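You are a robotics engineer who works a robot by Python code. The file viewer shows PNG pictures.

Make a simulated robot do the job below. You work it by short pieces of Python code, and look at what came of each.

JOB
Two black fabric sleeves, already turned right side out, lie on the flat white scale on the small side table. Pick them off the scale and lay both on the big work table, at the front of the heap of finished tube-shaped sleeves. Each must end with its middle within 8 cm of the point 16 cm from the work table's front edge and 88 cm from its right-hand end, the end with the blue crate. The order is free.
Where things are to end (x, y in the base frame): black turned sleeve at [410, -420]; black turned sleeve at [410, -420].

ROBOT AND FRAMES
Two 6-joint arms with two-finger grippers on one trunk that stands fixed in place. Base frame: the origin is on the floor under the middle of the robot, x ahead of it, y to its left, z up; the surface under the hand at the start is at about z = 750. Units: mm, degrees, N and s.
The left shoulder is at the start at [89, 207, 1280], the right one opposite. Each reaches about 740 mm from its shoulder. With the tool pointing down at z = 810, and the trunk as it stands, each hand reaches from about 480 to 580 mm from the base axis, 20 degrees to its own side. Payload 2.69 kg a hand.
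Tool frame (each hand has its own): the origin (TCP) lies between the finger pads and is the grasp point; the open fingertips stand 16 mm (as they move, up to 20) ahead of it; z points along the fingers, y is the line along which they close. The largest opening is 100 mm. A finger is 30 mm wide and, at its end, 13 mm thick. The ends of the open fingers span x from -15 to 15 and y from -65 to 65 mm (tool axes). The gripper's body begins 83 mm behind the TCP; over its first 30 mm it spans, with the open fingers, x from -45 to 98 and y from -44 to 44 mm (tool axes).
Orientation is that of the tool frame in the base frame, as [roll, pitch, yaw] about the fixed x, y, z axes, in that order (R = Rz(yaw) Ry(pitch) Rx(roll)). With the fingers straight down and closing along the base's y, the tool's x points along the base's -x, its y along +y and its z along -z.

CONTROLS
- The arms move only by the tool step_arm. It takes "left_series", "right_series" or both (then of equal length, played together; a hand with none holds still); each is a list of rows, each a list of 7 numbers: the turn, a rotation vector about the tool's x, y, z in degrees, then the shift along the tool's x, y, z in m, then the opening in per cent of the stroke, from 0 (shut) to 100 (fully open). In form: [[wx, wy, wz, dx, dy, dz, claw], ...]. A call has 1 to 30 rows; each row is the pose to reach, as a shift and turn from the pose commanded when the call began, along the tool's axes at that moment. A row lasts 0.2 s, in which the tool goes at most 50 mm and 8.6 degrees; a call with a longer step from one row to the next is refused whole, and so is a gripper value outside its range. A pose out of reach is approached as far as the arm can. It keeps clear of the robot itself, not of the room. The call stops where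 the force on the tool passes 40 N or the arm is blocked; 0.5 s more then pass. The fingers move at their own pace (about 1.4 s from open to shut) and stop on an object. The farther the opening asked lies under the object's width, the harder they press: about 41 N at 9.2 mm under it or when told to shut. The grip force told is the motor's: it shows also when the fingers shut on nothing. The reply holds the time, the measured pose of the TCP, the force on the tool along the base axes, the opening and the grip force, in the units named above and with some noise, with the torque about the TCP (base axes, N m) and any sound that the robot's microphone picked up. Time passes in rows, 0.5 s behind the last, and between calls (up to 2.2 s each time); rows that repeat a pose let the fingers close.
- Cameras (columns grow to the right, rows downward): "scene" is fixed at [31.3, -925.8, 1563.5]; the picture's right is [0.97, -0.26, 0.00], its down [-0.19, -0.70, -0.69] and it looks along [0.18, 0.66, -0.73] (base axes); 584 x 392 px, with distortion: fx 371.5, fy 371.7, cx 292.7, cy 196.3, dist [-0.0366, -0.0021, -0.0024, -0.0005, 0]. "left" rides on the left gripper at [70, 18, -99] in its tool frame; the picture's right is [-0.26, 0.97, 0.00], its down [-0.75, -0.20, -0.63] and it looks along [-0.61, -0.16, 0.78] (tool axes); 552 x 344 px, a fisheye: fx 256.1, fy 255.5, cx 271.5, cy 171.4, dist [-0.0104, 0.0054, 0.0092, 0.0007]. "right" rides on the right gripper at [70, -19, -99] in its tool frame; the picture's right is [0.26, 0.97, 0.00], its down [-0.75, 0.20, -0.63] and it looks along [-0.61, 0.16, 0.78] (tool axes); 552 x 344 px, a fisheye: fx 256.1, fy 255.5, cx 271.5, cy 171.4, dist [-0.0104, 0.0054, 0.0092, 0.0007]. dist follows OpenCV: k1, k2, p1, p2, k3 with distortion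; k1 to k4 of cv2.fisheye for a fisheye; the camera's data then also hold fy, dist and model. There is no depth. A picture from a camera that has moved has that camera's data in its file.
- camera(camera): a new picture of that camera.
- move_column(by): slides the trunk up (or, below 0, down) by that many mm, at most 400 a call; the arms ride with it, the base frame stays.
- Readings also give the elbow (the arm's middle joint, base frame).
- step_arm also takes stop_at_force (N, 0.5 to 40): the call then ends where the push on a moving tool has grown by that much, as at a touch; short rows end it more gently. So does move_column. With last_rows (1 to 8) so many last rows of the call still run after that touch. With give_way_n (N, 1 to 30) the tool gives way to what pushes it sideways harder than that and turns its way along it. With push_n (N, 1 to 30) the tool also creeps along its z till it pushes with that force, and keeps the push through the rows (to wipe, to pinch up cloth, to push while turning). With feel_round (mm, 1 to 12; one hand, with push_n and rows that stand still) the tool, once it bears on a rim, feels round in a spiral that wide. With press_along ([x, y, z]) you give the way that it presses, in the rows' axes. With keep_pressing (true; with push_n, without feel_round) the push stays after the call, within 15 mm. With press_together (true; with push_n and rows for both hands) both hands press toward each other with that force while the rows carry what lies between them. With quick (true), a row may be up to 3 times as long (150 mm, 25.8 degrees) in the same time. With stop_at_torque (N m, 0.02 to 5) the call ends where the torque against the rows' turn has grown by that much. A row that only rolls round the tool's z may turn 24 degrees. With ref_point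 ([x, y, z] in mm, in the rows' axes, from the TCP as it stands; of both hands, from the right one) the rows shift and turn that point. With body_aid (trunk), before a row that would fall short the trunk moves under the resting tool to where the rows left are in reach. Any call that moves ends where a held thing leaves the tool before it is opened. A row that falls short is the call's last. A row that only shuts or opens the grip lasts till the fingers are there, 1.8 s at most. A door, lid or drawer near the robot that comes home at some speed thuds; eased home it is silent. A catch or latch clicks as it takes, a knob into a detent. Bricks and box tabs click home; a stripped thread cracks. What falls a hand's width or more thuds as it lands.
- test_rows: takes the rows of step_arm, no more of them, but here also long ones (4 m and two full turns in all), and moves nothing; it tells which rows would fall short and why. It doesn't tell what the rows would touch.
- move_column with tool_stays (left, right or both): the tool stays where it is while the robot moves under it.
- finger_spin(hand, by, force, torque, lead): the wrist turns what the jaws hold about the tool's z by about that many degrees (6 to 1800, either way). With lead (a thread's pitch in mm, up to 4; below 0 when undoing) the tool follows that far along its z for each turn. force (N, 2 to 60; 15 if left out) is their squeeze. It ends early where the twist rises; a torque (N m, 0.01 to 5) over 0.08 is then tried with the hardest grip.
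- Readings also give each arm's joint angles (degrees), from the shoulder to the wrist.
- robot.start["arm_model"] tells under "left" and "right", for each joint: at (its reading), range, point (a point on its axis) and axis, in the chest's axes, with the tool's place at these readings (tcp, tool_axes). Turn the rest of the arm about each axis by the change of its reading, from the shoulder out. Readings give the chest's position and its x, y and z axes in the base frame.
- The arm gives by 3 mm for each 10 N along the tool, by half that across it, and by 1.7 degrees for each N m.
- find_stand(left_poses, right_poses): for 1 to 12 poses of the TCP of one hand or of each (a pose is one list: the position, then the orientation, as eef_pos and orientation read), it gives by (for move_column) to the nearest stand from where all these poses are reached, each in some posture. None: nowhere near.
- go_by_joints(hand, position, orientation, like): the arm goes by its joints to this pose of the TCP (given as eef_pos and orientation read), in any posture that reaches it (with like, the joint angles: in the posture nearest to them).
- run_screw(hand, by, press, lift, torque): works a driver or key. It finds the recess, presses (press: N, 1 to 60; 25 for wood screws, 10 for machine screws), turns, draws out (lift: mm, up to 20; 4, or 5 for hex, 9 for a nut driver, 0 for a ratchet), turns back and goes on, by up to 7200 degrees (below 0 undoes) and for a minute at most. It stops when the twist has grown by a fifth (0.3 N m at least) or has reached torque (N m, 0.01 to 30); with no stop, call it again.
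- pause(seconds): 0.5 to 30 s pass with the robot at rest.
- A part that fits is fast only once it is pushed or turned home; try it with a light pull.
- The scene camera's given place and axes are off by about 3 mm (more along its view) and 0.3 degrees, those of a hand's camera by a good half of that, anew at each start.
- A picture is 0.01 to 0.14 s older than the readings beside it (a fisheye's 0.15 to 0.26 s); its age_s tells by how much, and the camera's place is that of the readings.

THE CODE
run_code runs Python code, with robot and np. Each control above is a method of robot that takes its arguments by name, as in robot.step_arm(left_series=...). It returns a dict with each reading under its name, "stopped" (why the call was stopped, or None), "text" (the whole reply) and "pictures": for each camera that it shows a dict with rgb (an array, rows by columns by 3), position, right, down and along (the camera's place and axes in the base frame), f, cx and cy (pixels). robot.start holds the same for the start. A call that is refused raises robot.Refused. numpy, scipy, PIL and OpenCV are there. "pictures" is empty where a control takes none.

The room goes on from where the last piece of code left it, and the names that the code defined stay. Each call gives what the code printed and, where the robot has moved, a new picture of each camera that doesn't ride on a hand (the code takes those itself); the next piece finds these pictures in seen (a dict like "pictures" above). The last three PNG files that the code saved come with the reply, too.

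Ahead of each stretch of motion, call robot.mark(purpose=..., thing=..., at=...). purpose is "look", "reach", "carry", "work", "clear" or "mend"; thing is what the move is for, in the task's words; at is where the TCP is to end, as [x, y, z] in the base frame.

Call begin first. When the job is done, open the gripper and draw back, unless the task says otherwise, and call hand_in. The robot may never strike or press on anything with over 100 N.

Request:
begin()

```text
The code runs in /workdir/runs/start0.
time: 0.0
left_eef_pos: [533.5, -57.3, 1119.3]
left_orientation: [-180.0, -0.1, 179.9]
left_force: [0.3, 0.4, 0.0]
left_moment: [-0.04, 0.01, 0.0]
left_grip_width: 100.0
left_grip_force: 0.1
left_joint angles: [88.3, -5.0, 0.0, 29.8, -163.7, 110.8, -151.0]
left_elbow: [357.0, 95.9, 1262.2]
right_eef_pos: [350.2, -388.4, 1026.6]
right_orientation: [179.9, 0.0, 179.9]
right_force: [0.7, 0.3, -0.1]
right_moment: [0.01, 0.03, -0.02]
right_grip_width: 100.1
right_grip_force: 0.0
right_joint angles: [9.1, 65.1, 0.0, 129.6, 76.2, -112.3, 41.5]
right_elbow: [131.4, -468.8, 1148.7]
trunk travel left (down, up): [-820.0, 120.0]
chest position: [0.1, 0.2, 1261.9]
chest axes: [[1.0, -0.0002, -0.0002], [0.0002, 1.0, 0.0002], [0.0002, -0.0002, 1.0]]
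at 0 s; pictures: scene
```

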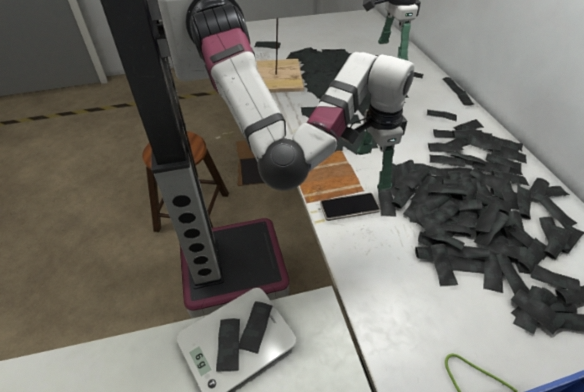

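```python
from PIL import Image
import cv2
print(robot.start.keys())
print(robot.start['arm_model'])
P={}
for c in ['scene','left','right']:
    r=robot.camera(camera=c)
    p=r['pictures'][c]; P[c]=p
    print(c,{k:v for k,v in p.items() if k!='rgb'})
    im=Image.fromarray(p['rgb']); im.resize((im.width*2,im.height*2),Image.LANCZOS).save(c+'0.png')
```

```text
dict_keys(['stopped', 'text', 'time', 'left_eef_pos', 'left_orientation', 'left_force', 'left_moment', 'left_grip_width', 'left_grip_force', 'left_joint angles', 'left_elbow', 'right_eef_pos', 'right_orientation', 'right_force', 'right_moment', 'right_grip_width', 'right_grip_force', 'right_joint angles', 'right_elbow', 'trunk travel left (down, up)', 'chest position', 'chest axes', 'pictures', 'arm_model'])
{'left': {'at': [88.26, -5.05, 0.0, 29.83, -163.69, 110.76, -150.95], 'range': [[-66.0, 170.0], [-23.0, 147.0], [0.0, 0.0], [2.0, 144.0], [-164.0, 164.0], [-115.0, 115.0], [-172.0, 172.0]], 'point': [[69.8, 148.3, 0.0], [88.8, 207.1, 17.6], [168.6, 176.6, 5.7], [355.7, 97.3, 4.1], [429.3, 65.4, 6.1], [532.5, -56.9, 62.9], [532.6, -56.9, 7.9]], 'axis': [[0.0, -0.9554, -0.2953], [0.0302, -0.2952, 0.955], [0.0, 0.0, 0.0], [-0.3782, -0.8877, -0.2625], [-0.8177, 0.4533, -0.3549], [0.4849, 0.8746, -0.0001], [-0.0004, 0.0003, 1.0]], 'slides': [False, False, False, False, False, False, False], 'tcp': [532.6, -57.0, -142.1], 'tool_axes': [[-1.0, -0.0008, -0.0004], [-0.0008, 1.0, -0.0003], [0.0004, -0.0003, -1.0]]}, 'right': {'at': [9.1, 65.14, 0.0, 129.64, 76.17, -112.3, 41.55], 'range': [[-66.0, 170.0], [-23.0, 147.0], [0.0, 0.0], [2.0, 144.0], [-164.0, 164.0], [-115.0, 115.0], [-172.0, 172.0]], 'point': [[69.8, -147.7, 0.1], [72.8, -211.9, 0.3], [81.9, -290.0, -35.2], [130.5, -470.9, -114.1], [202.2, -443.1, -91.6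], [350.8, -387.6, -30.8], [350.8, -387.6, -85.8]], 'axis': [[0.0, -0.9553, 0.2957], [-0.9874, -0.0468, -0.1512], [0.0, 0.0, 0.0], [-0.1176, -0.423, 0.8985], [0.6928, 0.6133, 0.3794], [0.6628, -0.7488, 0.0001], [0.0, -0.0002, -1.0]], 'slides': [False, False, False, False, False, False, False], 'tcp': [350.8, -387.6, -235.8], 'tool_axes': [[-1.0, 0.0006, 0.0], [0.0006, 1.0, -0.0002], [0.0, -0.0002, -1.0]]}}
scene {'position': array([  31.3, -925.8, 1563.5]), 'right': array([ 0.9667, -0.2558,  0.    ]), 'down': array([-0.1858, -0.7024, -0.6871]), 'along': array([ 0.1758,  0.6643, -0.7265]), 'f': 371.5, 'cx': 292.7, 'cy': 196.3, 'fy': 371.7, 'dist': array([-0.0366, -0.0021, -0.0024, -0.0005,  0.    ]), 'model': 'radial', 'age_s': 0.092}
left {'position': array([ 463.6,  -40.4, 1218.9]), 'right': array([0.2558, 0.9667, 0.0017]), 'down': array([ 0.7507, -0.1998,  0.6297]), 'along': array([ 0.609 , -0.1598, -0.7768]), 'f': 256.1, 'cx': 271.5, 'cy': 171.4, 'fy': 255.5, 'dist': array([-0.0104,  0.0054,  0.0092,  0.0007]), 'model': 'fisheye', 'age_s': 0.236}
right {'position': array([ 282. , -407.4, 1125.7]), 'right': array([-2.573e-01,  9.663e-01,  9.000e-04]), 'down': array([0.7515, 0.1996, 0.6287]), 'along': array([ 0.6074,  0.1625, -0.7776]), 'f': 256.1, 'cx': 271.5, 'cy': 171.4, 'fy': 255.5, 'dist': array([-0.0104,  0.0054,  0.0092,  0.0007]), 'model': 'fisheye', 'age_s': 0.153}
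at 0 s; pictures: scene0.png, left0.png, right0.png
```

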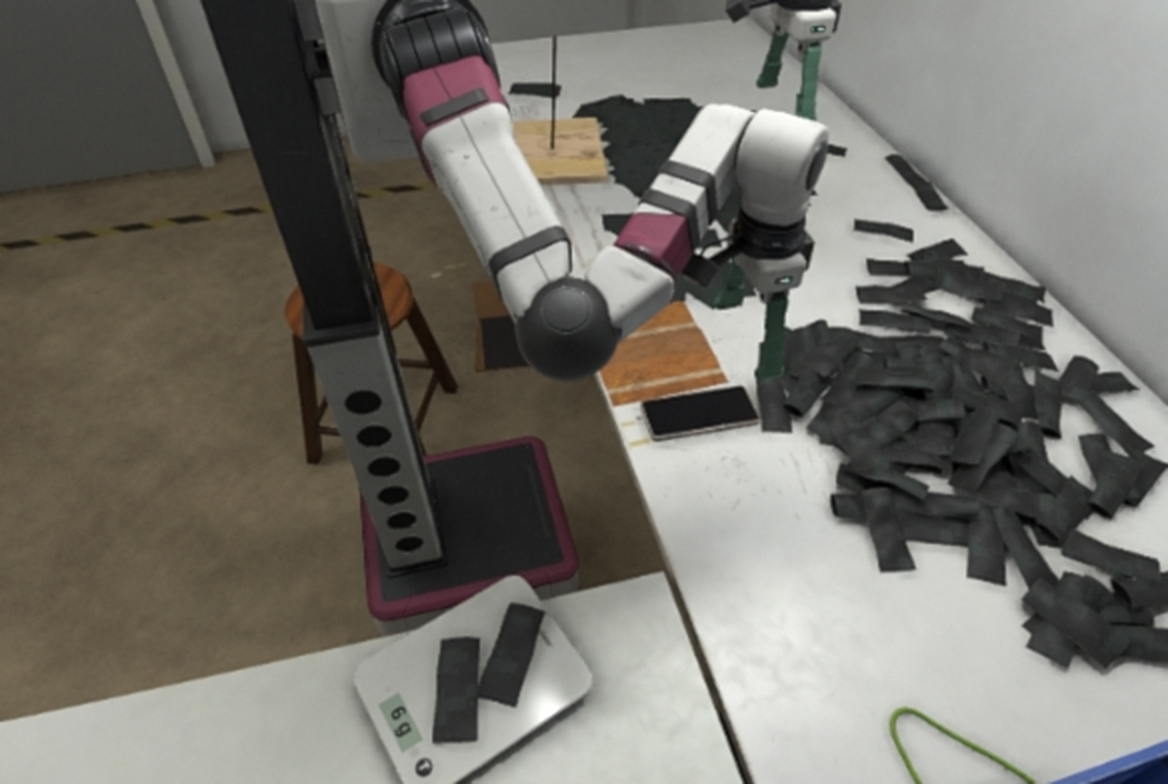

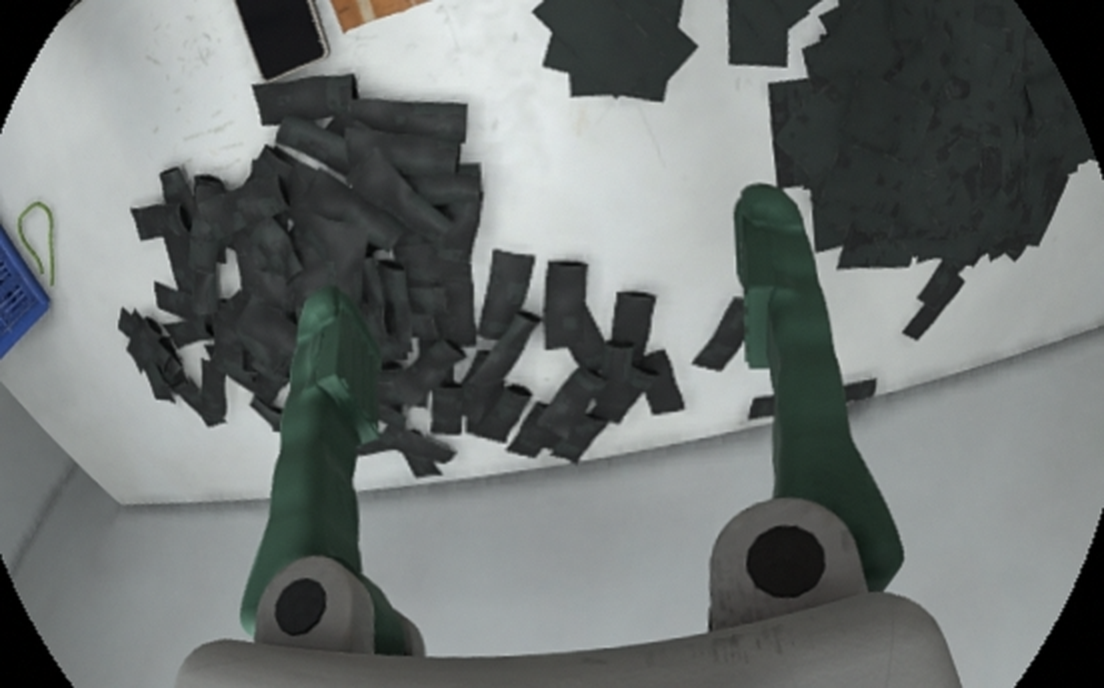

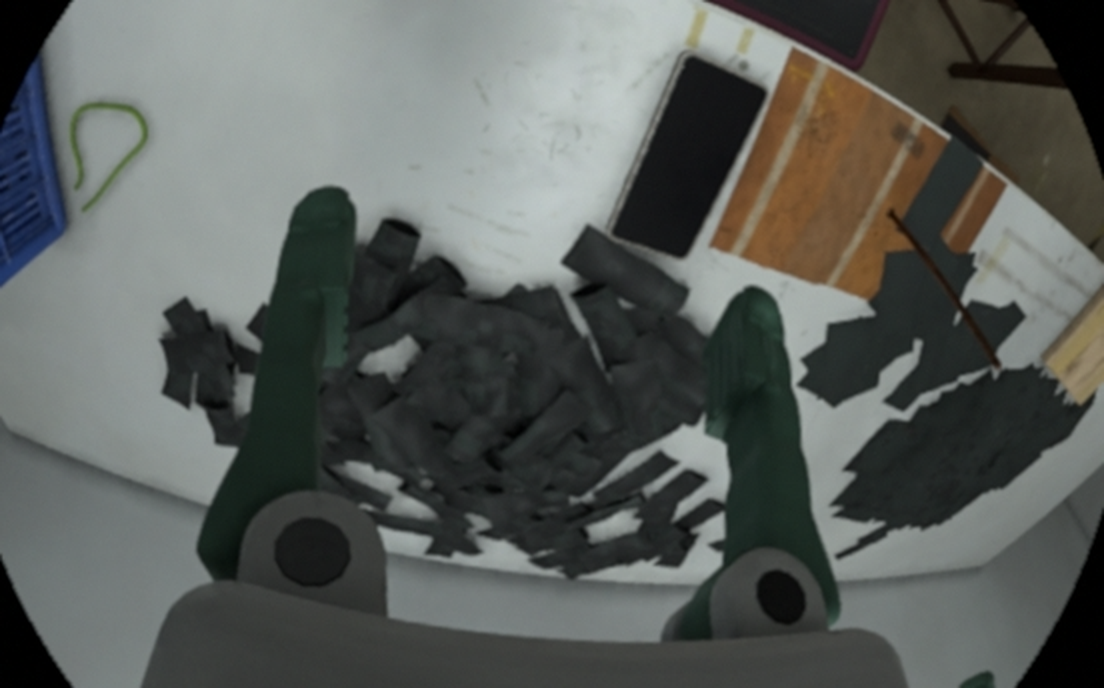

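```python
from scipy.spatial.transform import Rotation as Rot
def ray(p,u,v):
    K=np.array([[p['f'],0,p['cx']],[0,p['fy'],p['cy']],[0,0,1.]])
    pt=np.array([[[u,v]]],float)
    if p['model']=='fisheye': n=cv2.fisheye.undistortPoints(pt,K,np.array(p['dist'],float))[0,0]
    else: n=cv2.undistortPoints(pt,K,np.array(p['dist'],float))[0,0]
    d=n[0]*p['right']+n[1]*p['down']+p['along']
    return d/np.linalg.norm(d)
def onz(p,u,v,z):
    d=ray(p,u,v); o=np.array(p['position'])
    return o+d*(z-o[2])/d[2]
def proj(p,X):
    X=np.atleast_2d(np.array(X,float))-p['position']
    c=np.stack([X@p['right'],X@p['down'],X@p['along']],1)
    K=np.array([[p['f'],0,p['cx']],[0,p['fy'],p['cy']],[0,0,1.]])
    if p['model']=='fisheye': return cv2.fisheye.projectPoints(c[:,None,:],np.zeros(3),np.zeros(3),K,np.array(p['dist'],float))[0][:,0]
    return cv2.projectPoints(c[:,None,:],np.zeros(3),np.zeros(3),K,np.array(p['dist'],float))[0][:,0]
def tri(obs):
    A=np.zeros((3,3));b=np.zeros(3)
    for p,u,v in obs:
        d=ray(p,u,v);M=np.eye(3)-np.outer(d,d);A+=M;b+=M@p['position']
    X=np.linalg.solve(A,b)
    return X,[np.linalg.norm(np.cross(X-p['position'],ray(p,u,v))) for p,u,v in obs]
def zoom(p,box,s,name,gamma=1.0):
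    a=p['rgb'].astype(float)/255
    a=(a**gamma*255).astype(np.uint8)
    im=Image.fromarray(a).crop(box); im.resize((im.width*s,im.height*s),Image.BICUBIC).save(name)
def ortho(p,x0,x1,y0,y1,z,s,name,gamma=1.0,grid=50):
    # up = +x, left = +y
    xs=np.arange(x1,x0,-1/s);ys=np.arange(y1,y0,-1/s)
    XX,YY=np.meshgrid(xs,ys,indexing='ij')
    uv=proj(p,np.stack([XX.ravel(),YY.ravel(),np.full(XX.size,z)],1)).reshape(len(xs),len(ys),2).astype(np.float32)
    a=((p['rgb']/255.)**gamma*255).astype(np.uint8)
    o=cv2.remap(a,uv[...,0],uv[...,1],cv2.INTER_CUBIC)
    o2=o.copy()
    for x in np.arange(np.ceil(x0/grid)*grid,x1,grid):
        r=int((x1-x)*s);cv2.line(o2,(0,r),(o.shape[1],r),(255,0,0),1);cv2.putText(o2,str(int(x)),(2,r-2),0,0.45,(255,255,0),1)
    for y in np.arange(np.ceil(y0/grid)*grid,y1,grid):
        c=int((y1-y)*s);cv2.line(o2,(c,0),(c,o.shape[0]),(255,0,0),1);cv2.putText(o2,str(int(y)),(c+2,12),0,0.45,(255,255,0),1)
    Image.fromarray(cv2.addWeighted(o,0.4,o2,0.6,0)).save(name)
    return o
S=P['scene']
imgs=[robot.camera(camera='scene')['pictures']['scene']['rgb'].astype(float) for i in range(6)]
S=dict(S);S['rgb']=np.mean(imgs,0).astype(np.uint8)
zoom(S,(160,270,360,392),6,'z.png',0.7)
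ortho(S,-150,800,-1000,0,750,1,'o.png',0.8,100)
print(tri([(S,643/2,402/2),(P['right'],767/2,88/2)]))
print(tri([(S,757/2,420/2),(P['right'],611/2,232/2),(P['left'],266/2,80/2)]))
print(tri([(S,790/2,432/2),(P['right'],562/2,262/2),(P['left'],261/2,125/2)]))
for uv in [(664,572),(0,720),(742,784),(598,375),(755,784)]:
    print(uv,onz(S,uv[0]/2,uv[1]/2,750))
```

```text
(array([ 293.85901819, -245.78961175,  780.0214291 ]), [np.float64(3.267066671606057), np.float64(3.26706667160607)])
(array([ 447.50993764, -306.9889225 ,  758.74575028]), [np.float64(3.652518556970317), np.float64(2.85274725489903), np.float64(0.9727977075575266)])
(array([ 487.21560343, -336.28786101,  753.44844914]), [np.float64(3.2587447984842766), np.float64(2.282720173126581), np.float64(1.0767465131154508)])
(664, 572) [ 243.95128412 -500.54671189  750.        ]
(0, 720) [-514.07873812 -495.51573245  750.        ]
(742, 784) [ 241.93935587 -752.28744362  750.        ]
(598, 375) [ 256.47439474 -150.83831963  750.        ]
(755, 784) [ 254.70933975 -755.80649215  750.        ]
at 0 s; pictures: z.png, o.png
```

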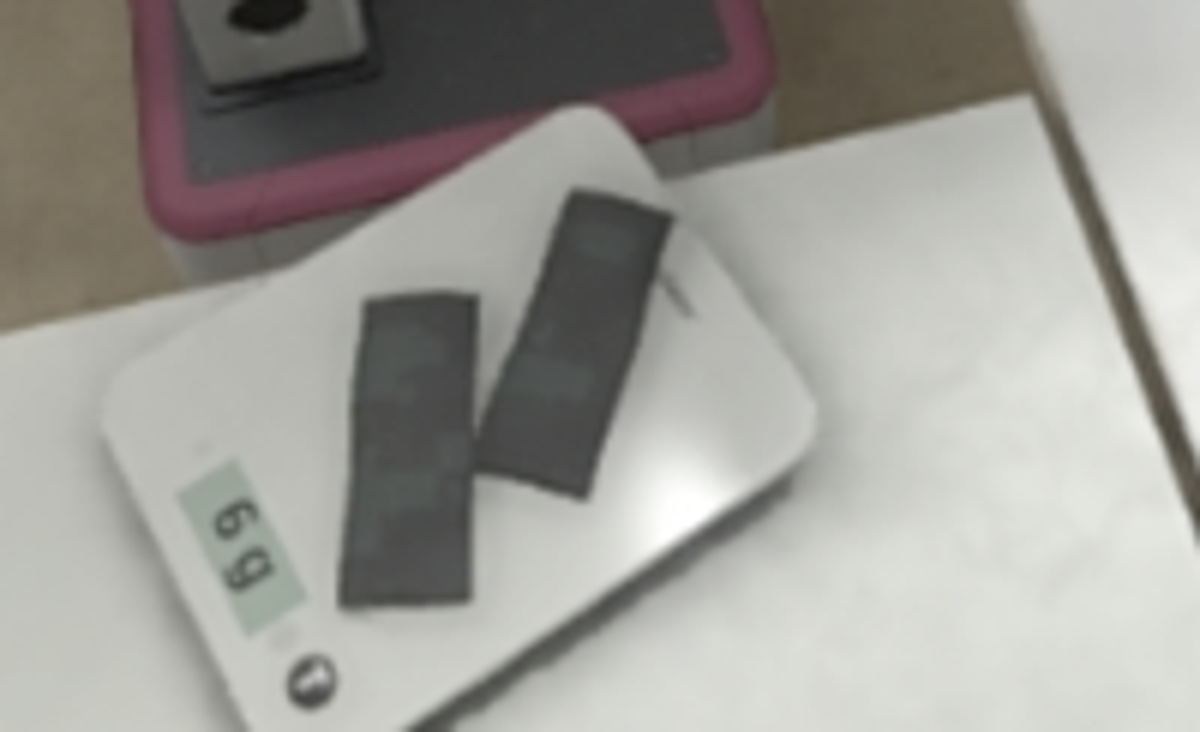

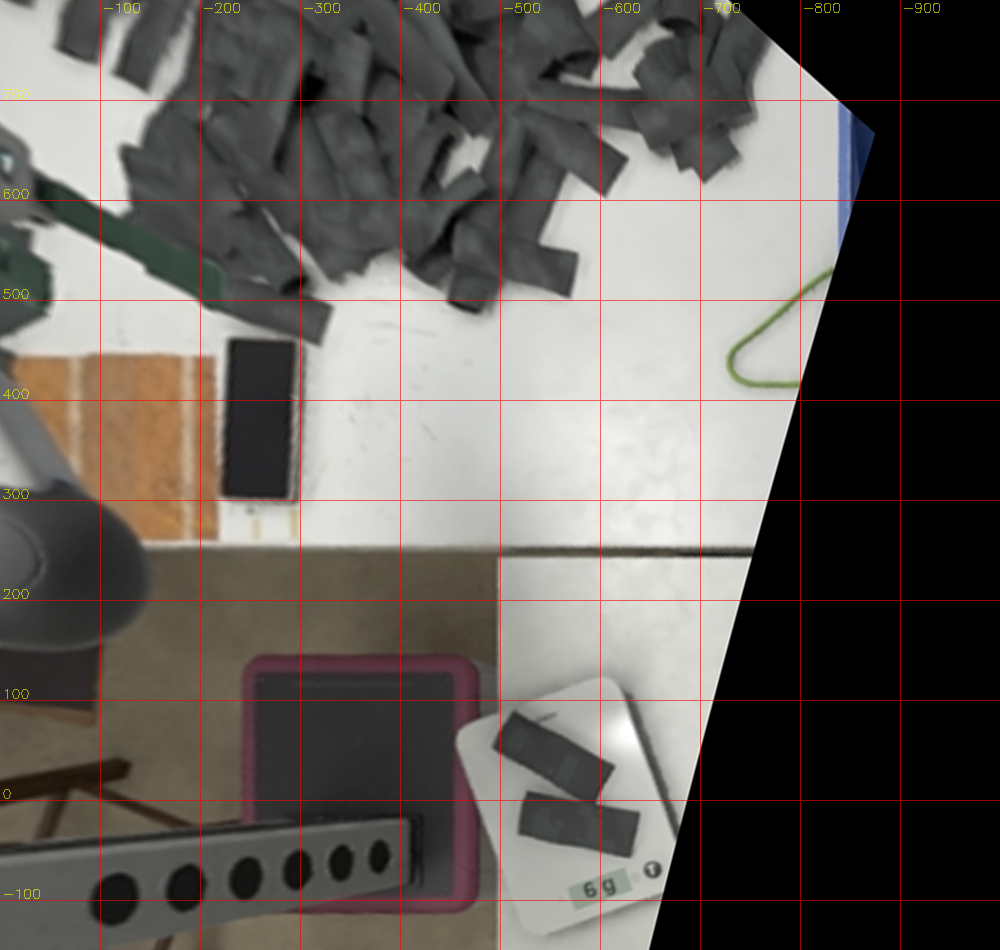

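```python
def zp(x,y): return (160+(x+.5)/6-.5,270+(y+.5)/6-.5)
cA=[zp(573,188),zp(674,214),zp(587,498),zp(474,468)]
cB=[zp(364,299),zp(479,293),zp(471,602),zp(338,608)]
for z in (760,775,790):
  for n,c in (('A',cA),('B',cB)):
    X=np.array([onz(S,*uv,z) for uv in c]); d=(X[0]+X[1]-X[2]-X[3])/2
    print(z,n,X.mean(0).round(1),'len',np.linalg.norm(d).round(1),'ang',np.degrees(np.arctan2(d[1],d[0])).round(1),'w',np.linalg.norm(X[0]-X[1]).round(1),np.linalg.norm(X[2]-X[3]).round(1))
def RR(rpy): return Rot.from_euler('xyz',rpy,degrees=True)
def down(yaw): return RR([180,0,yaw])
last=robot.start
def cur(r=None):
    r=r or last
    return np.array(r['right_eef_pos'],float),RR(r['right_orientation'])
def torows(p0,R0,poses):
    rows=[]
    for p,R,g in poses:
        rows.append([float(v) for v in list((R0.inv()*R).as_rotvec(degrees=True))+list(R0.inv().apply(np.array(p)-p0)/1000)+[g]])
    return rows
from scipy.special import comb
def bez(ctrl,t):
    ctrl=np.array(ctrl,float);n=len(ctrl)-1
    return sum(comb(n,i)*t**i*(1-t)**(n-i)*ctrl[i] for i in range(n+1))
def ease(n,a=0.2):
    t=(np.arange(n)+.5)/n; v=np.minimum(1,np.minimum(t,1-t)/a+0.15); return np.cumsum(v)/v.sum()
def path(p0,R0,ctrl,R1,g0,g1,n,rs=(0,1)):
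    C=[p0]+list(ctrl); tt=np.linspace(0,1,400); pts=np.array([bez(C,t) for t in tt])
    L=np.r_[0,np.cumsum(np.linalg.norm(np.diff(pts,axis=0),axis=1))]
    w=(R0.inv()*R1).as_rotvec(); out=[]
    for s in ease(n):
        t=np.interp(s*L[-1],L,tt); k=np.clip((s-rs[0])/(rs[1]-rs[0]),0,1)
        out.append((bez(C,t),R0*Rot.from_rotvec(w*k),float(np.clip(g0+(g1-g0)*s,0,100))))
    return out
def steps(rows):
    a=np.vstack([np.zeros(7),rows]);R=Rot.from_rotvec(a[:,:3],degrees=True)
    return (np.linalg.norm(np.diff(a[:,3:6],axis=0),axis=1).max()*1000).round(1),np.degrees((R[:-1].inv()*R[1:]).magnitude()).max().round(1)
p0,R0=cur()
rows=torows(p0,R0,path(p0,R0,[[250,-540,1000],[45,-560,960],[45,-560,870]],down(60),100,60,19))
print(steps(rows))
print(robot.test_rows(right_series=rows)['text'])
print(robot.find_stand(right_poses=[[45,-560,785,180,0,60],[-22,-589,785,180,0,78],[435,-420,770,180,0,90],[380,-420,770,180,0,90]])['text'])
```

```text
760 A [  43.6 -557.3  760. ] len 114.0 ang 61.2 w 41.6 42.8
760 B [ -22.5 -582.5  760. ] len 113.9 ang 78.6 w 43.6 46.0
775 A [  43.3 -564.2  775. ] len 111.9 ang 61.2 w 40.8 42.0
775 B [ -21.5 -588.9  775. ] len 111.7 ang 78.6 w 42.7 45.1
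790 A [  43.1 -571.1  790. ] len 109.8 ang 61.2 w 40.1 41.2
790 B [ -20.5 -595.3  790. ] len 109.6 ang 78.6 w 41.9 44.3
(np.float64(25.5), np.float64(7.4))
right hand would fall short: row 5, 6, 7, 8, 9, 10, 11, 12, 13, 14, 15, 16, 17, 18, 19 (row 5: the arm can't take that pose from this posture; short by 16.0 mm and 4.0 degrees; another posture of the arm reaches the last pose; with body_aid the robot looks for a place from which the rows are in reach)
by: 0.0
at 0 s; pictures: scene
```

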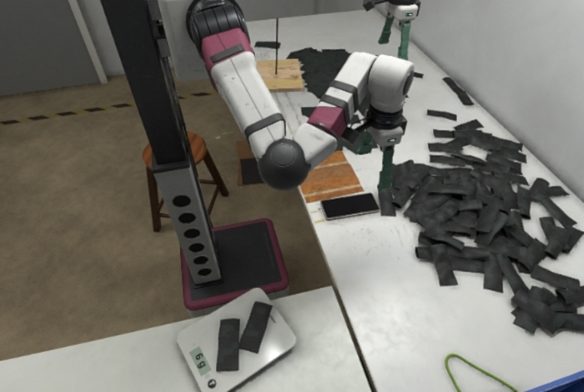

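```python
from scipy.optimize import least_squares
M=robot.start['arm_model']['right']
q0=np.array(M['at']);rng=np.array(M['range']);PT=np.array(M['point']);AX=np.array(M['axis'])
idx=[0,1,3,4,5,6]
def fk(q,cz=1261.9,full=False):
    R=np.eye(3);t=np.zeros(3);pts=[]
    for i in range(7):
        pts.append(R@PT[i]+t+[0,0,cz])
        if i==2: continue
        Ri=Rot.from_rotvec(AX[i]/np.linalg.norm(AX[i])*np.radians(q[i]-q0[i])).as_matrix()
        t=t+R@(PT[i]-Ri@PT[i]);R=R@Ri
    p=R@np.array(M['tcp'])+t+[0,0,cz];Rt=R@np.array(M['tool_axes']).T
    return (p,Rt,np.array(pts)) if full else (p,Rt)
def ik(p,R,qi,cz=1261.9):
    Rm=R.as_matrix()
    def f(x):
        q=np.zeros(7);q[idx]=x;pp,RRm=fk(q,cz)
        return np.r_[pp-p,Rot.from_matrix(RRm@Rm.T).as_rotvec()*300]
    s=least_squares(f,np.array(qi)[idx],method='lm');q=np.zeros(7);q[idx]=s.x
    return q,np.linalg.norm(s.fun)
def allik(p,R,cz=1261.9,n=30):
    out=[];rs=np.random.RandomState(0)
    for k in range(n):
        q,e=ik(np.array(p,float),R,rs.uniform(rng[:,0],rng[:,1]),cz);q=(q+180)%360-180
        if e<0.5 and not any(np.abs(q-o).max()<1 for o in out): out.append(q)
    return out
def margin(q): return np.minimum(q-rng[:,0],rng[:,1]-q)[idx].min()
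np.set_printoptions(suppress=True,precision=1,linewidth=160)
q=q0.copy()
for p,R,g in path(p0,R0,[[250,-540,1000],[45,-560,960],[45,-560,870]],down(60),100,60,19):
    q,e=ik(p,R,q);print(p,q,round(e,1),round(margin(q),1))
for p,y in [([45,-560,790],60),([-22,-589,790],78),([410,-420,770],90)]:
    print(p)
    for q in allik(p,down(y)):
        if margin(q)>-15: print('  ',q,round(margin(q),1),fk(q,full=True)[2][3])
```

```text
[ 346.2 -394.3 1025.6] [   6.9   68.4    0.   129.5   77.5 -108.6   43. ] 0.0 6.4
[ 338.2 -405.4 1023.5] [   3.    73.7    0.   129.4   79.1 -102.4   45.6] 0.0 12.6
[ 325.3 -421.1 1020.2] [ -4.1  82.3   0.  129.   81.7 -91.6  49.5] 0.0 15.0
[ 308.2 -439.4 1015.9] [-16.8  97.1   0.  128.3  86.  -72.6  54.4] 0.0 15.7
[ 289.8 -456.4 1011.2] [-30.2 111.1   0.  125.9  90.7 -54.2  58.7] 8.7 18.1
[ 270.3 -471.9 1006.2] [-34.  111.2   0.  123.2  91.2 -52.   62.6] 21.1 20.8
[ 249.9 -486.1 1000.8] [-38.3 111.4   0.  120.5  91.9 -49.1  66.3] 32.5 23.5
[ 228.8 -499.   994.8] [-43.3 111.8   0.  117.7  93.2 -45.3  69.5] 42.4 22.7
[ 207.  -510.6  988.3] [-48.9 112.4   0.  114.7  95.4 -40.5  71.8] 50.4 17.1
[ 184.9 -520.9  981.1] [-55.6 113.8   0.  111.3 100.3 -34.   72. ] 56.0 10.4
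[ 162.6 -530.1  973.1] [-75.9 130.8   0.   98.  164.1 -17.9  23.4] 55.3 -9.9
[ 140.2 -538.1  964. ] [-80.3 129.1   0.   96.3 174.2 -16.1  17.9] 50.7 -14.3
[ 118.  -544.9  953.6] [-83.8 126.9   0.   94.8 182.8 -15.4  13.8] 42.9 -18.8
[  96.4 -550.5  941.3] [-87.1 124.7   0.   93.4 190.9 -15.4  10.2] 32.1 -26.9
[  76.1 -555.   926.6] [-90.2 122.9   0.   92.3 198.8 -15.7   7.4] 17.7 -34.8
[  58.7 -558.1  908.5] [-89.5 119.4   0.   94.8 194.4 -12.5  15.7] 0.0 -30.4
[  48.7 -559.6  890.6] [-104.9  124.3    0.   108.5  106.1   19.5  109.6] 0.0 -38.9
[  45.4 -560.   877.2] [-115.2  133.9    0.   105.4  106.9   31.2  119.8] 0.0 -49.2
[  45. -560.  870.] [-118.7  137.5    0.   103.8  108.    35.   123.8] 0.0 -52.7
[45, -560, 790]
   [-48.6  58.7   0.   92.9  63.9 -45.4 105.2] 17.4 [ -88.  -440.3 1168.7]
   [ -45.5   60.6    0.    63.8  -86.1   42.5 -113.7] 20.5 [ -73.7 -448.1 1167.1]
[-22, -589, 790]
   [ -48.4   57.2    0.    51.1  -71.    42.2 -154.4] 17.6 [ -90.7 -436.2 1163.4]
   [-52.3  59.8   0.   81.8  78.8 -38.7  68.8] 13.7 [ -95.9 -440.5 1181.9]
[410, -420, 770]
   [  18.8   38.     0.    48.1 -141.7   74.6 -110. ] 22.3 [ 188.6 -381.8 1058.3]
   [ 17.2  25.5   0.   65.5  25.3 -84.2  84.6] 30.8 [ 185.9 -329.6 1023.2]
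at 0 s; pictures: none, as the robot has not moved
```

```python
def sim(poses,qs,cz=1261.9,pr=True):
    q=np.array(qs,float)
    for p,R,g in poses:
        q,e=ik(p,R,q,cz)
        if pr: print(p,q,round(e,1),round(margin(q),1),fk(q,cz,True)[2][3])
    return q
for ctrl in ([[340,-470,880],[200,-590,870],[45,-562,850]],[[340,-470,870],[200,-590,850],[45,-562,835]]):
    ps=path(p0,R0,ctrl,down(61),100,60,19)
    sim(ps,q0)
    rows=torows(p0,R0,ps);print(steps(rows),robot.test_rows(right_series=rows)['text'])
for cz in (1261.9,1320,1370):
  for z in (790,830,860,890):
    print(cz,z,*ik(np.array([-22,-589,z]),down(78),[-52.3,59.8,0,81.8,78.8,-38.7,68.8],cz),*ik(np.array([45,-562,z]),down(61),[-48.6,58.7,0,92.9,63.9,-45.4,105],cz))
```

```text
[ 349.6 -392.2 1020. ] [   7.8   65.2    0.   128.9   75.1 -111.1   42.2] 0.0 3.9 [ 125.9 -471.3 1146.6]
[ 348.  -399.8 1007.4] [   5.9   64.1    0.   127.3   72.4 -109.9   43.4] 0.0 5.1 [ 119.3 -469.5 1140.1]
[ 344.2 -411.7  989.5] [   3.    63.1    0.   125.    69.1 -107.4   45.4] 0.0 7.6 [ 108.7 -467.9 1133.3]
[ 337.  -427.6  968.8] [  -0.7   62.6    0.   122.1   66.1 -103.5   48.2] 0.0 11.5 [  94.6 -467.6 1129.5]
[ 327.  -444.2  949.9] [ -4.5  63.1   0.  119.3  64.3 -98.8  51.5] 0.0 16.2 [  79.9 -468.9 1130.3]
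[ 314.2 -461.1  933.1] [ -8.6  64.1   0.  116.7  63.4 -93.7  55.3] 0.0 21.3 [  65.  -471.3 1134.9]
[ 298.9 -478.   918.4] [-12.8  65.7   0.  114.3  63.4 -88.2  59.5] 0.0 26.8 [  50.3 -474.4 1142.7]
[ 281.3 -494.3  905.8] [-17.3  67.5   0.  112.2  64.  -82.6  64. ] 0.0 31.8 [  36.  -477.5 1153. ]
[ 261.7 -509.6  895.2] [-22.   69.6   0.  110.3  65.  -76.7  68.8] 0.0 33.7 [  22.6 -480.4 1165.2]
[ 240.3 -523.6  886.3] [-26.9  71.6   0.  108.7  66.3 -70.8  73.6] 0.0 35.3 [  10.1 -482.7 1178.7]
[ 217.4 -536.   878.8] [-32.   73.6   0.  107.3  67.8 -64.9  78.7] 0.0 34.0 [  -1.2 -484.3 1192.8]
[ 193.2 -546.6  872.7] [-37.2  75.4   0.  106.2  69.2 -59.1  83.8] 0.0 28.8 [ -11.4 -485.  1206.7]
[ 168.  -555.1  867.5] [-42.4  76.8   0.  105.3  70.6 -53.4  88.9] 0.0 23.6 [ -20.9 -484.8 1219.8]
[ 142.1 -561.3  863. ] [-47.6  77.8   0.  104.6  71.6 -48.1  94.2] 0.0 18.4 [ -30.  -483.7 1231.5]
[ 115.5 -565.1  859.1] [-52.5  78.1   0.  104.2  72.3 -43.2  99.6] 0.0 13.5 [ -39.4 -481.6 1241.4]
[  88.7 -566.1  855.6] [-57.1  77.8   0.  104.   72.3 -38.8 105.1] 0.0 8.9 [ -49.7 -478.3 1249. ]
[  67.  -565.   852.8] [-60.4  77.    0.  104.   71.8 -35.8 109.8] 0.0 5.6 [ -59.1 -474.8 1253.5]
[  52.5 -563.2  851. ] [-62.5  76.1   0.  104.   71.2 -34.1 112.9] 0.0 3.5 [ -66.1 -471.8 1255.8]
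[  45. -562.  850.] [-63.5  75.6   0.  104.1  70.8 -33.3 114.6] 0.0 2.5 [ -69.9 -470.  1256.7]
(np.float64(27.1), np.float64(7.3)) every row is in reach
[ 349.7 -392.  1019.7] [   7.8   65.     0.   128.9   75.  -111.2   42.2] 0.0 3.8 [ 126.  -471.1 1146.1]
[ 348.1 -399.4 1006.7] [   5.9   63.8    0.   127.3   72.1 -110.1   43.3] 0.0 4.9 [ 119.5 -468.8 1138.7]
[ 344.5 -411.   987.9] [   3.1   62.4    0.   124.9   68.5 -107.8   45.2] 0.0 7.2 [ 109.2 -466.3 1130.3]
[ 337.6 -426.3  966. ] [  -0.5   61.5    0.   121.9   65.1 -104.2   47.8] 0.0 10.8 [  95.5 -464.7 1124.4]
[ 328.1 -442.5  945.6] [ -4.1  61.3   0.  118.9  62.8 -99.8  50.9] 0.0 15.2 [  81.3 -464.8 1122.6]
[ 315.9 -459.1  927.2] [ -7.8  61.8   0.  116.   61.5 -95.   54.5] 0.0 20.0 [  66.8 -466.  1124.6]
[ 301.2 -475.7  910.8] [-11.6  62.8   0.  113.3  61.1 -89.9  58.5] 0.0 25.1 [  52.3 -468.1 1129.4]
[ 284.  -492.   896.5] [-15.7  64.1   0.  110.9  61.4 -84.6  62.7] 0.0 30.4 [  38.1 -470.5 1136.7]
[ 264.6 -507.4  884.2] [-19.9  65.5   0.  108.7  62.1 -79.2  67.2] 0.0 35.3 [  24.2 -472.8 1145.9]
[ 243.4 -521.7  873.8] [-24.3  67.1   0.  106.8  63.2 -73.8  71.9] 0.0 37.2 [  11.  -474.9 1156.3]
[ 220.4 -534.5  865.1] [-28.8  68.6   0.  105.1  64.4 -68.4  76.7] 0.0 37.2 [  -1.7 -476.4 1167.7]
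[ 196.1 -545.5  857.9] [-33.5  69.9   0.  103.8  65.8 -63.1  81.6] 0.0 32.5 [ -13.7 -477.2 1179.4]
[ 170.6 -554.4  852. ] [-38.2  71.1   0.  102.7  67.2 -57.9  86.6] 0.0 27.8 [ -25.2 -477.2 1191. ]
[ 144.2 -560.9  847.1] [-43.   71.9   0.  101.9  68.4 -52.9  91.7] 0.0 23.0 [ -36.4 -476.2 1202.1]
[ 117.1 -564.9  843. ] [-47.7  72.3   0.  101.5  69.3 -48.1  97. ] 0.0 18.3 [ -47.6 -474.2 1212.3]
[  89.7 -566.1  839.6] [-52.2  72.1   0.  101.3  69.7 -43.8 102.4] 0.0 13.8 [ -59.1 -471.  1221.1]
[  67.5 -565.1  837.2] [-55.7  71.6   0.  101.3  69.6 -40.6 106.9] 0.0 10.3 [ -68.9 -467.5 1227.2]
[  52.6 -563.3  835.7] [-58.   71.    0.  101.4  69.3 -38.6 110.1] 0.0 8.0 [ -75.8 -464.6 1230.6]
[  45. -562.  835.] [-59.1  70.6   0.  101.5  69.1 -37.6 111.7] 0.0 6.9 [ -79.5 -462.8 1232.2]
(np.float64(27.7), np.float64(7.3)) every row is in reach
1261.9 790 [-52.3  59.8   0.   81.8  78.8 -38.7  68.8] 2.7308225209124736e-13 [-48.4  58.8   0.   92.4  64.5 -45.4 103.6] 4.0883794855935377e-13
1261.9 830 [-62.   68.7   0.   90.6  84.1 -32.5  73.9] 6.34260380042576e-13 [-57.7  69.1   0.  100.6  68.5 -38.9 110.8] 2.9337346313832814e-13
1261.9 860 [-70.6  77.5   0.   95.7  91.3 -25.   75.3] 3.92131945422654e-13 [-66.9  79.4   0.  105.6  71.9 -29.6 116.7] 3.835311542847823e-13
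1261.9 890 [-81.1  90.4   0.   98.7 112.6 -14.3  64.9] 7.992702213961724e-13 [-82.7  95.2   0.  109.1  71.3 -11.  128.6] 2.8199160498013737e-13
1320 790 [-38.5  50.1   0.   64.   76.3 -42.3  56.8] 5.619735681051646e-13 [-36.7  48.2   0.   76.8  60.9 -47.8  92.5] 2.584339532368301e-13
1320 830 [-48.1  56.4   0.   77.1  77.4 -40.4  65.7] 4.790556142577407e-13 [-44.7  55.1   0.   88.   63.  -46.9 100.3] 5.032811831777818e-13
1320 860 [-55.1  62.2   0.   84.7  80.1 -37.2  70.6] 7.671824996960123e-13 [-51.   61.6   0.   95.   65.6 -44.  105.8] 4.099264258254667e-13
1320 890 [-62.5  69.2   0.   90.9  84.4 -32.1  74.1] 4.57575051654781e-13 [-58.2  69.6   0.  101.   68.7 -38.4 111.2] 3.7205112161588265e-13
1370 790 [-16.3  44.5   0.   24.7  86.6 -43.1  26.7] 0.48080392617641154 [-25.3  41.6   0.   57.1  61.8 -45.3  79.5] 3.584225421829902e-13
1370 830 [-35.8  48.7   0.   59.9  76.6 -42.5  53.8] 4.983754000196884e-13 [-34.7  46.7   0.   73.5  60.7 -47.6  90.3] 2.3251958930608815e-13
1370 860 [-43.4  53.    0.   71.1  76.5 -41.6  61.7] 2.977723369128897e-13 [-40.7  51.4   0.   82.7  61.7 -47.7  96.5] 2.5098375006556997e-13
1370 890 [-50.4  58.2   0.   79.8  78.1 -39.5  67.5] 3.305051939637774e-13 [-46.7  57.1   0.   90.5  63.8 -46.1 102.2] 1.211163000697099e-13
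at 0 s; pictures: scene
```

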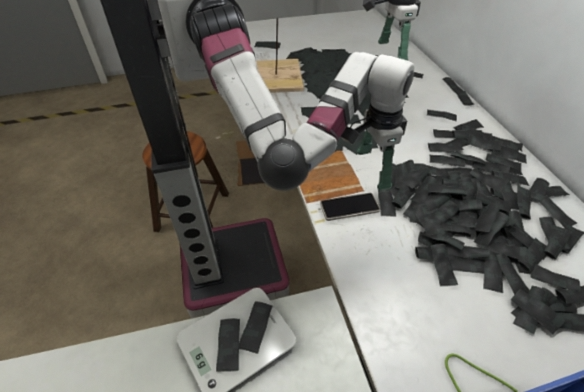

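```python
def show(r):
    print({k:r[k] for k in r if k.startswith('right') or k in('stopped','time','chest position')})
    extra=[l for l in r['text'].split('\n') if not l.startswith(('left_','right_','chest','time','trunk'))]
    if extra: print(extra)
def go(poses,**kw):
    global last
    p0,R0=cur()
    last=robot.step_arm(right_series=torows(p0,R0,poses),**kw);show(last);return last
p0,R0=cur()
robot.mark(purpose='reach',thing='black turned sleeve',at=[45,-562,838])
go(path(p0,R0,[[340,-470,880],[190,-590,872],[45,-562,838]],down(61),100,60,19))
H1=robot.camera(camera='right')['pictures']['right']
S1=robot.camera(camera='scene')['pictures']['scene']
zoom(H1,(0,0,552,344),2,'h.png',0.7)
```

```text
{'stopped': None, 'time': 4.2, 'right_eef_pos': [44.6, -562.9, 837.9], 'right_orientation': [179.9, 0.0, 60.8], 'right_force': [-0.5, -0.5, 0.1], 'right_moment': [0.04, -0.03, 0.0], 'right_grip_width': 61.0, 'right_grip_force': 0.1, 'right_joint angles': [-59.8, 71.2, 0.0, 102.0, 69.1, -36.9, 112.5], 'right_elbow': [-78.7, -464.1, 1236.6], "right joints allow a turn about the tool's z of": [60.0, -280.0], 'chest position': [-0.2, 0.3, 1261.9]}
["right joints allow a turn about the tool's z of: [60.0, -280.0]"]
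at 4 s; pictures: scene, h.png
```

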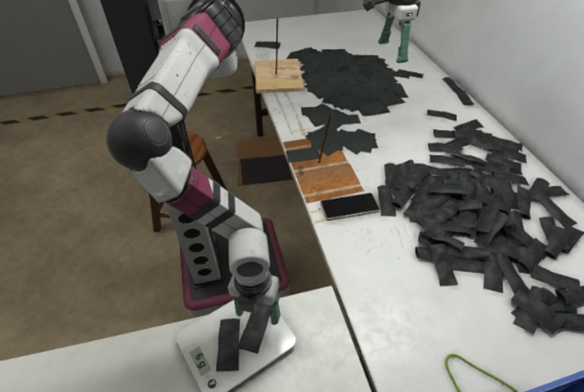

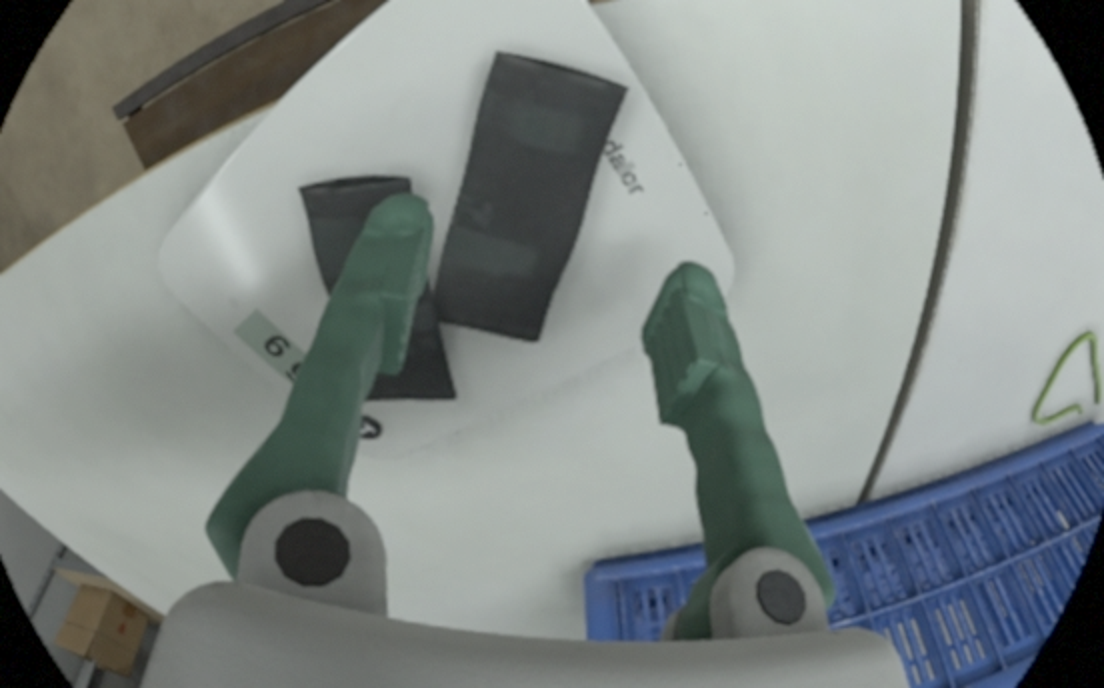

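```python
def h2(x,y): return ((x+.5)/2-.5,(y+.5)/2-.5)
hA=[h2(497,52),h2(628,88),h2(539,341),h2(435,319)]
hB=[h2(299,187),h2(410,178),h2(456,398)]
for s_,h_ in list(zip(cA,hA))+list(zip(cB,hB)):
    print(tri([(S,*s_),(H1,*h_)]))
zoom(H1,(130,10,350,210),5,'h.png',0.6)
ortho(H1,-100,130,-690,-470,775,4,'o.png',0.7,20);
```

```text
(array([  49.5, -506.5,  779.4]), [np.float64(3.1494363718741103), np.float64(3.1494363718741156)])
(array([  84.8, -526.5,  776.3]), [np.float64(3.06045288480018), np.float64(3.060452884800191)])
(array([  31.9, -621.1,  770.5]), [np.float64(2.8534680677177597), np.float64(2.853468067717777)])
(array([  -5.4, -599.8,  770.7]), [np.float64(3.463016824508915), np.float64(3.4630168245089092)])
(array([ -32.8, -528.7,  775.3]), [np.float64(1.8739399753363477), np.float64(1.8739399753362729)])
(array([   8.7, -538.4,  777.3]), [np.float64(2.094649652021864), np.float64(2.0946496520217757)])
(array([ -13.8, -645.2,  769.7]), [np.float64(3.2093857189931123), np.float64(3.209385718993129)])
at 4 s; pictures: h.png, o.png
```

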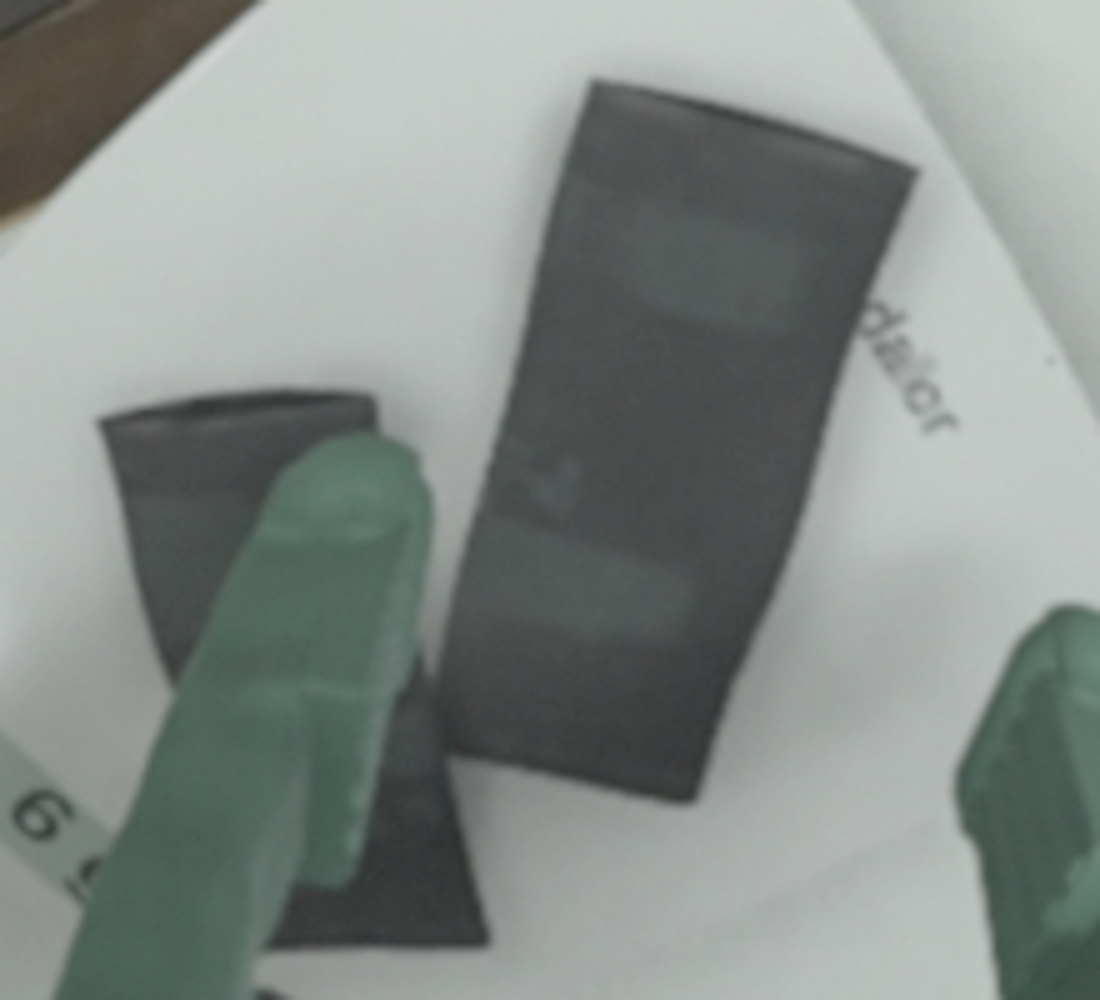

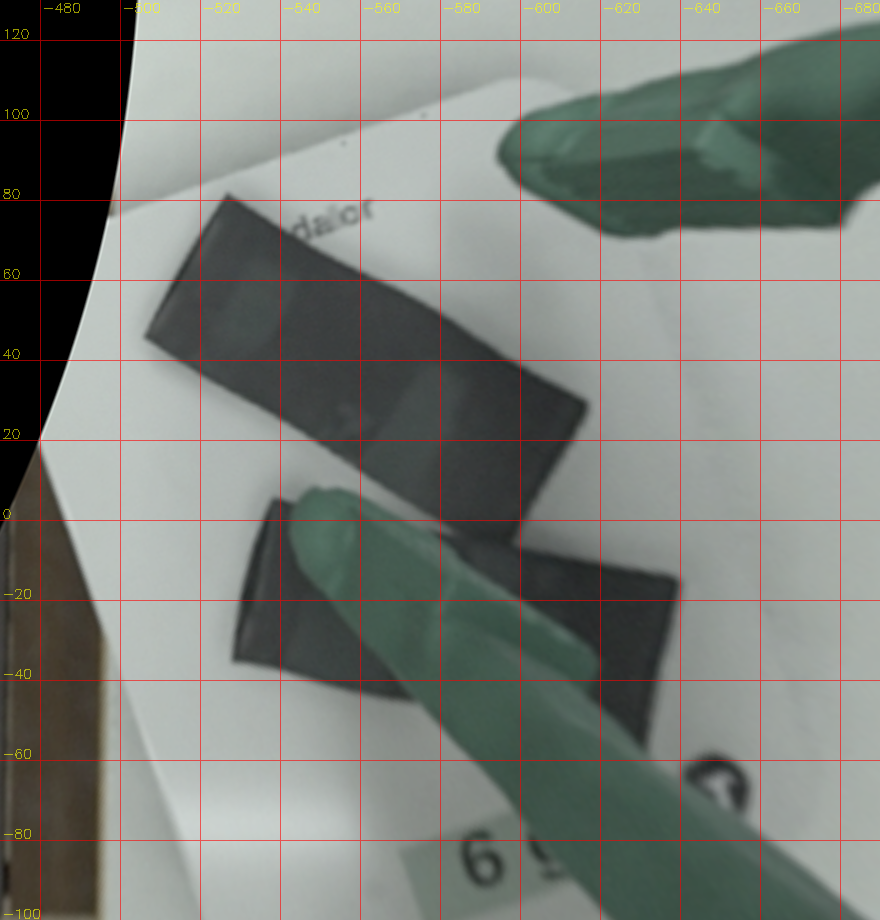

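```python
p0,R0=cur()
gA=np.array([45.3,-554.5])
robot.mark(purpose='reach',thing='black turned sleeve',at=[*gA,789])
ps=path(p0,R0,[[*gA,820],[*gA,799]],down(61),60,52,9)
ps+=[(np.array([*gA,z]),down(61),52) for z in np.arange(797.7,780,-1.3)]
go(ps,stop_at_force=3)
H2=robot.camera(camera='right')['pictures']['right']
zoom(H2,(0,0,552,344),2,'h.png',0.7)
```

```text
{'stopped': "stopped in row 21 (right hand): the force on the tool changed by as much as was asked; the commanded pose now lies on the row's line, as far along as the tool got", 'time': 8.8, 'right_eef_pos': [46.1, -554.7, 787.1], 'right_orientation': [180.0, 0.1, 61.2], 'right_force': [0.5, 0.3, 0.3], 'right_moment': [0.02, 0.0, -0.02], 'right_grip_width': 52.0, 'right_grip_force': 0.1, 'right_joint angles': [-48.7, 57.8, 0.0, 93.9, 62.2, -45.9, 105.2], 'right_elbow': [-88.7, -439.5, 1165.5], "right joints allow a turn about the tool's z of": [60.0, -270.0], 'chest position': [-0.0, 0.3, 1261.8]}
["right joints allow a turn about the tool's z of: [60.0, -270.0]", "stopped in row 21 (right hand): the force on the tool changed by as much as was asked; the commanded pose now lies on the row's line, as far along as the tool got"]
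at 9 s; pictures: scene, h.png
```

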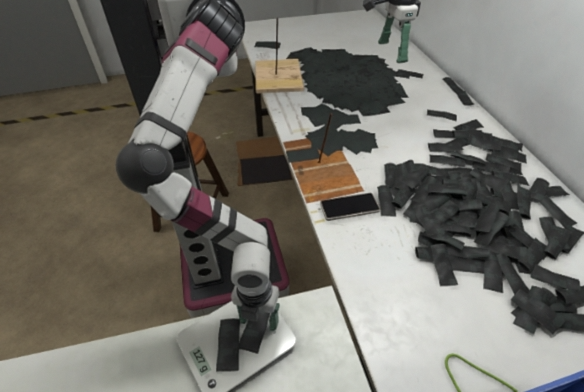

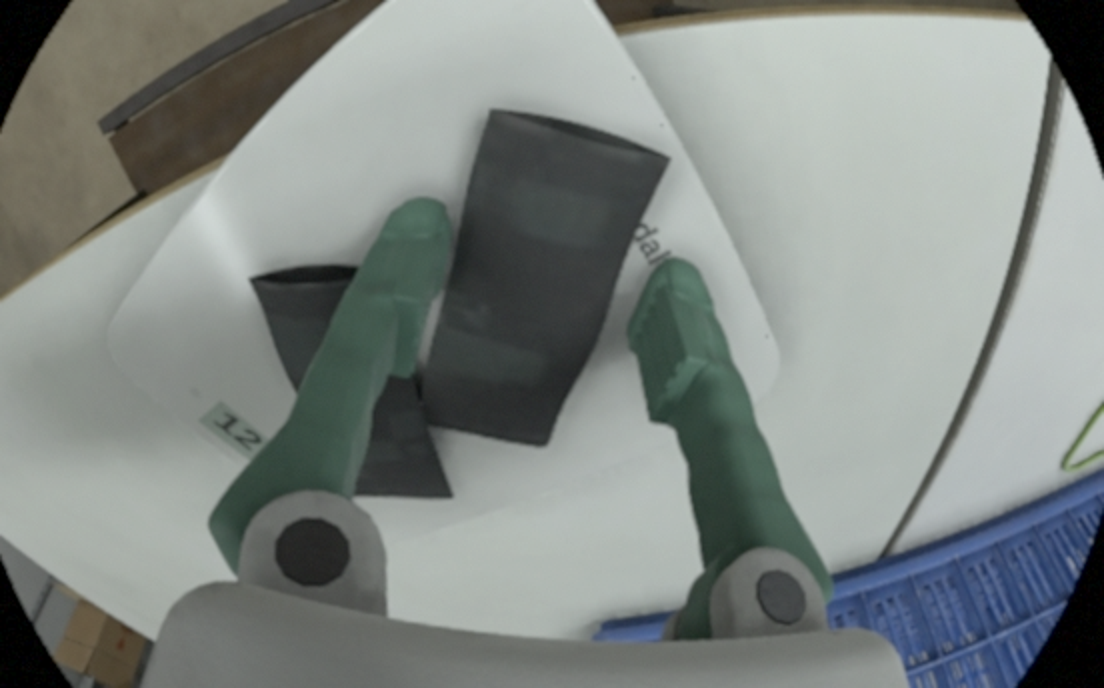

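```python
last=robot.step_arm(right_series=[[0,0,0,0,0,0,0]]);show(last)
H3=robot.camera(camera='right')['pictures']['right']
zoom(H3,(0,0,552,344),2,'h.png',0.7)
```

```text
{'stopped': None, 'time': 14.0, 'right_eef_pos': [46.0, -554.4, 786.9], 'right_orientation': [180.0, 0.1, 61.2], 'right_force': [0.7, -0.8, 1.9], 'right_mean force': [0.18, -0.04, 0.7], 'right_moment': [-0.03, 0.02, -0.01], 'right_grip_width': 2.9, 'right_grip_force': 8.4, 'right_joint angles': [-48.7, 57.7, 0.0, 93.9, 62.1, -45.9, 105.2], 'right_elbow': [-88.7, -439.5, 1165.5], "right joints allow a turn about the tool's z of": [60.0, -270.0], 'chest position': [-0.0, 0.4, 1261.9]}
["right joints allow a turn about the tool's z of: [60.0, -270.0]"]
at 14 s; pictures: scene, h.png
```

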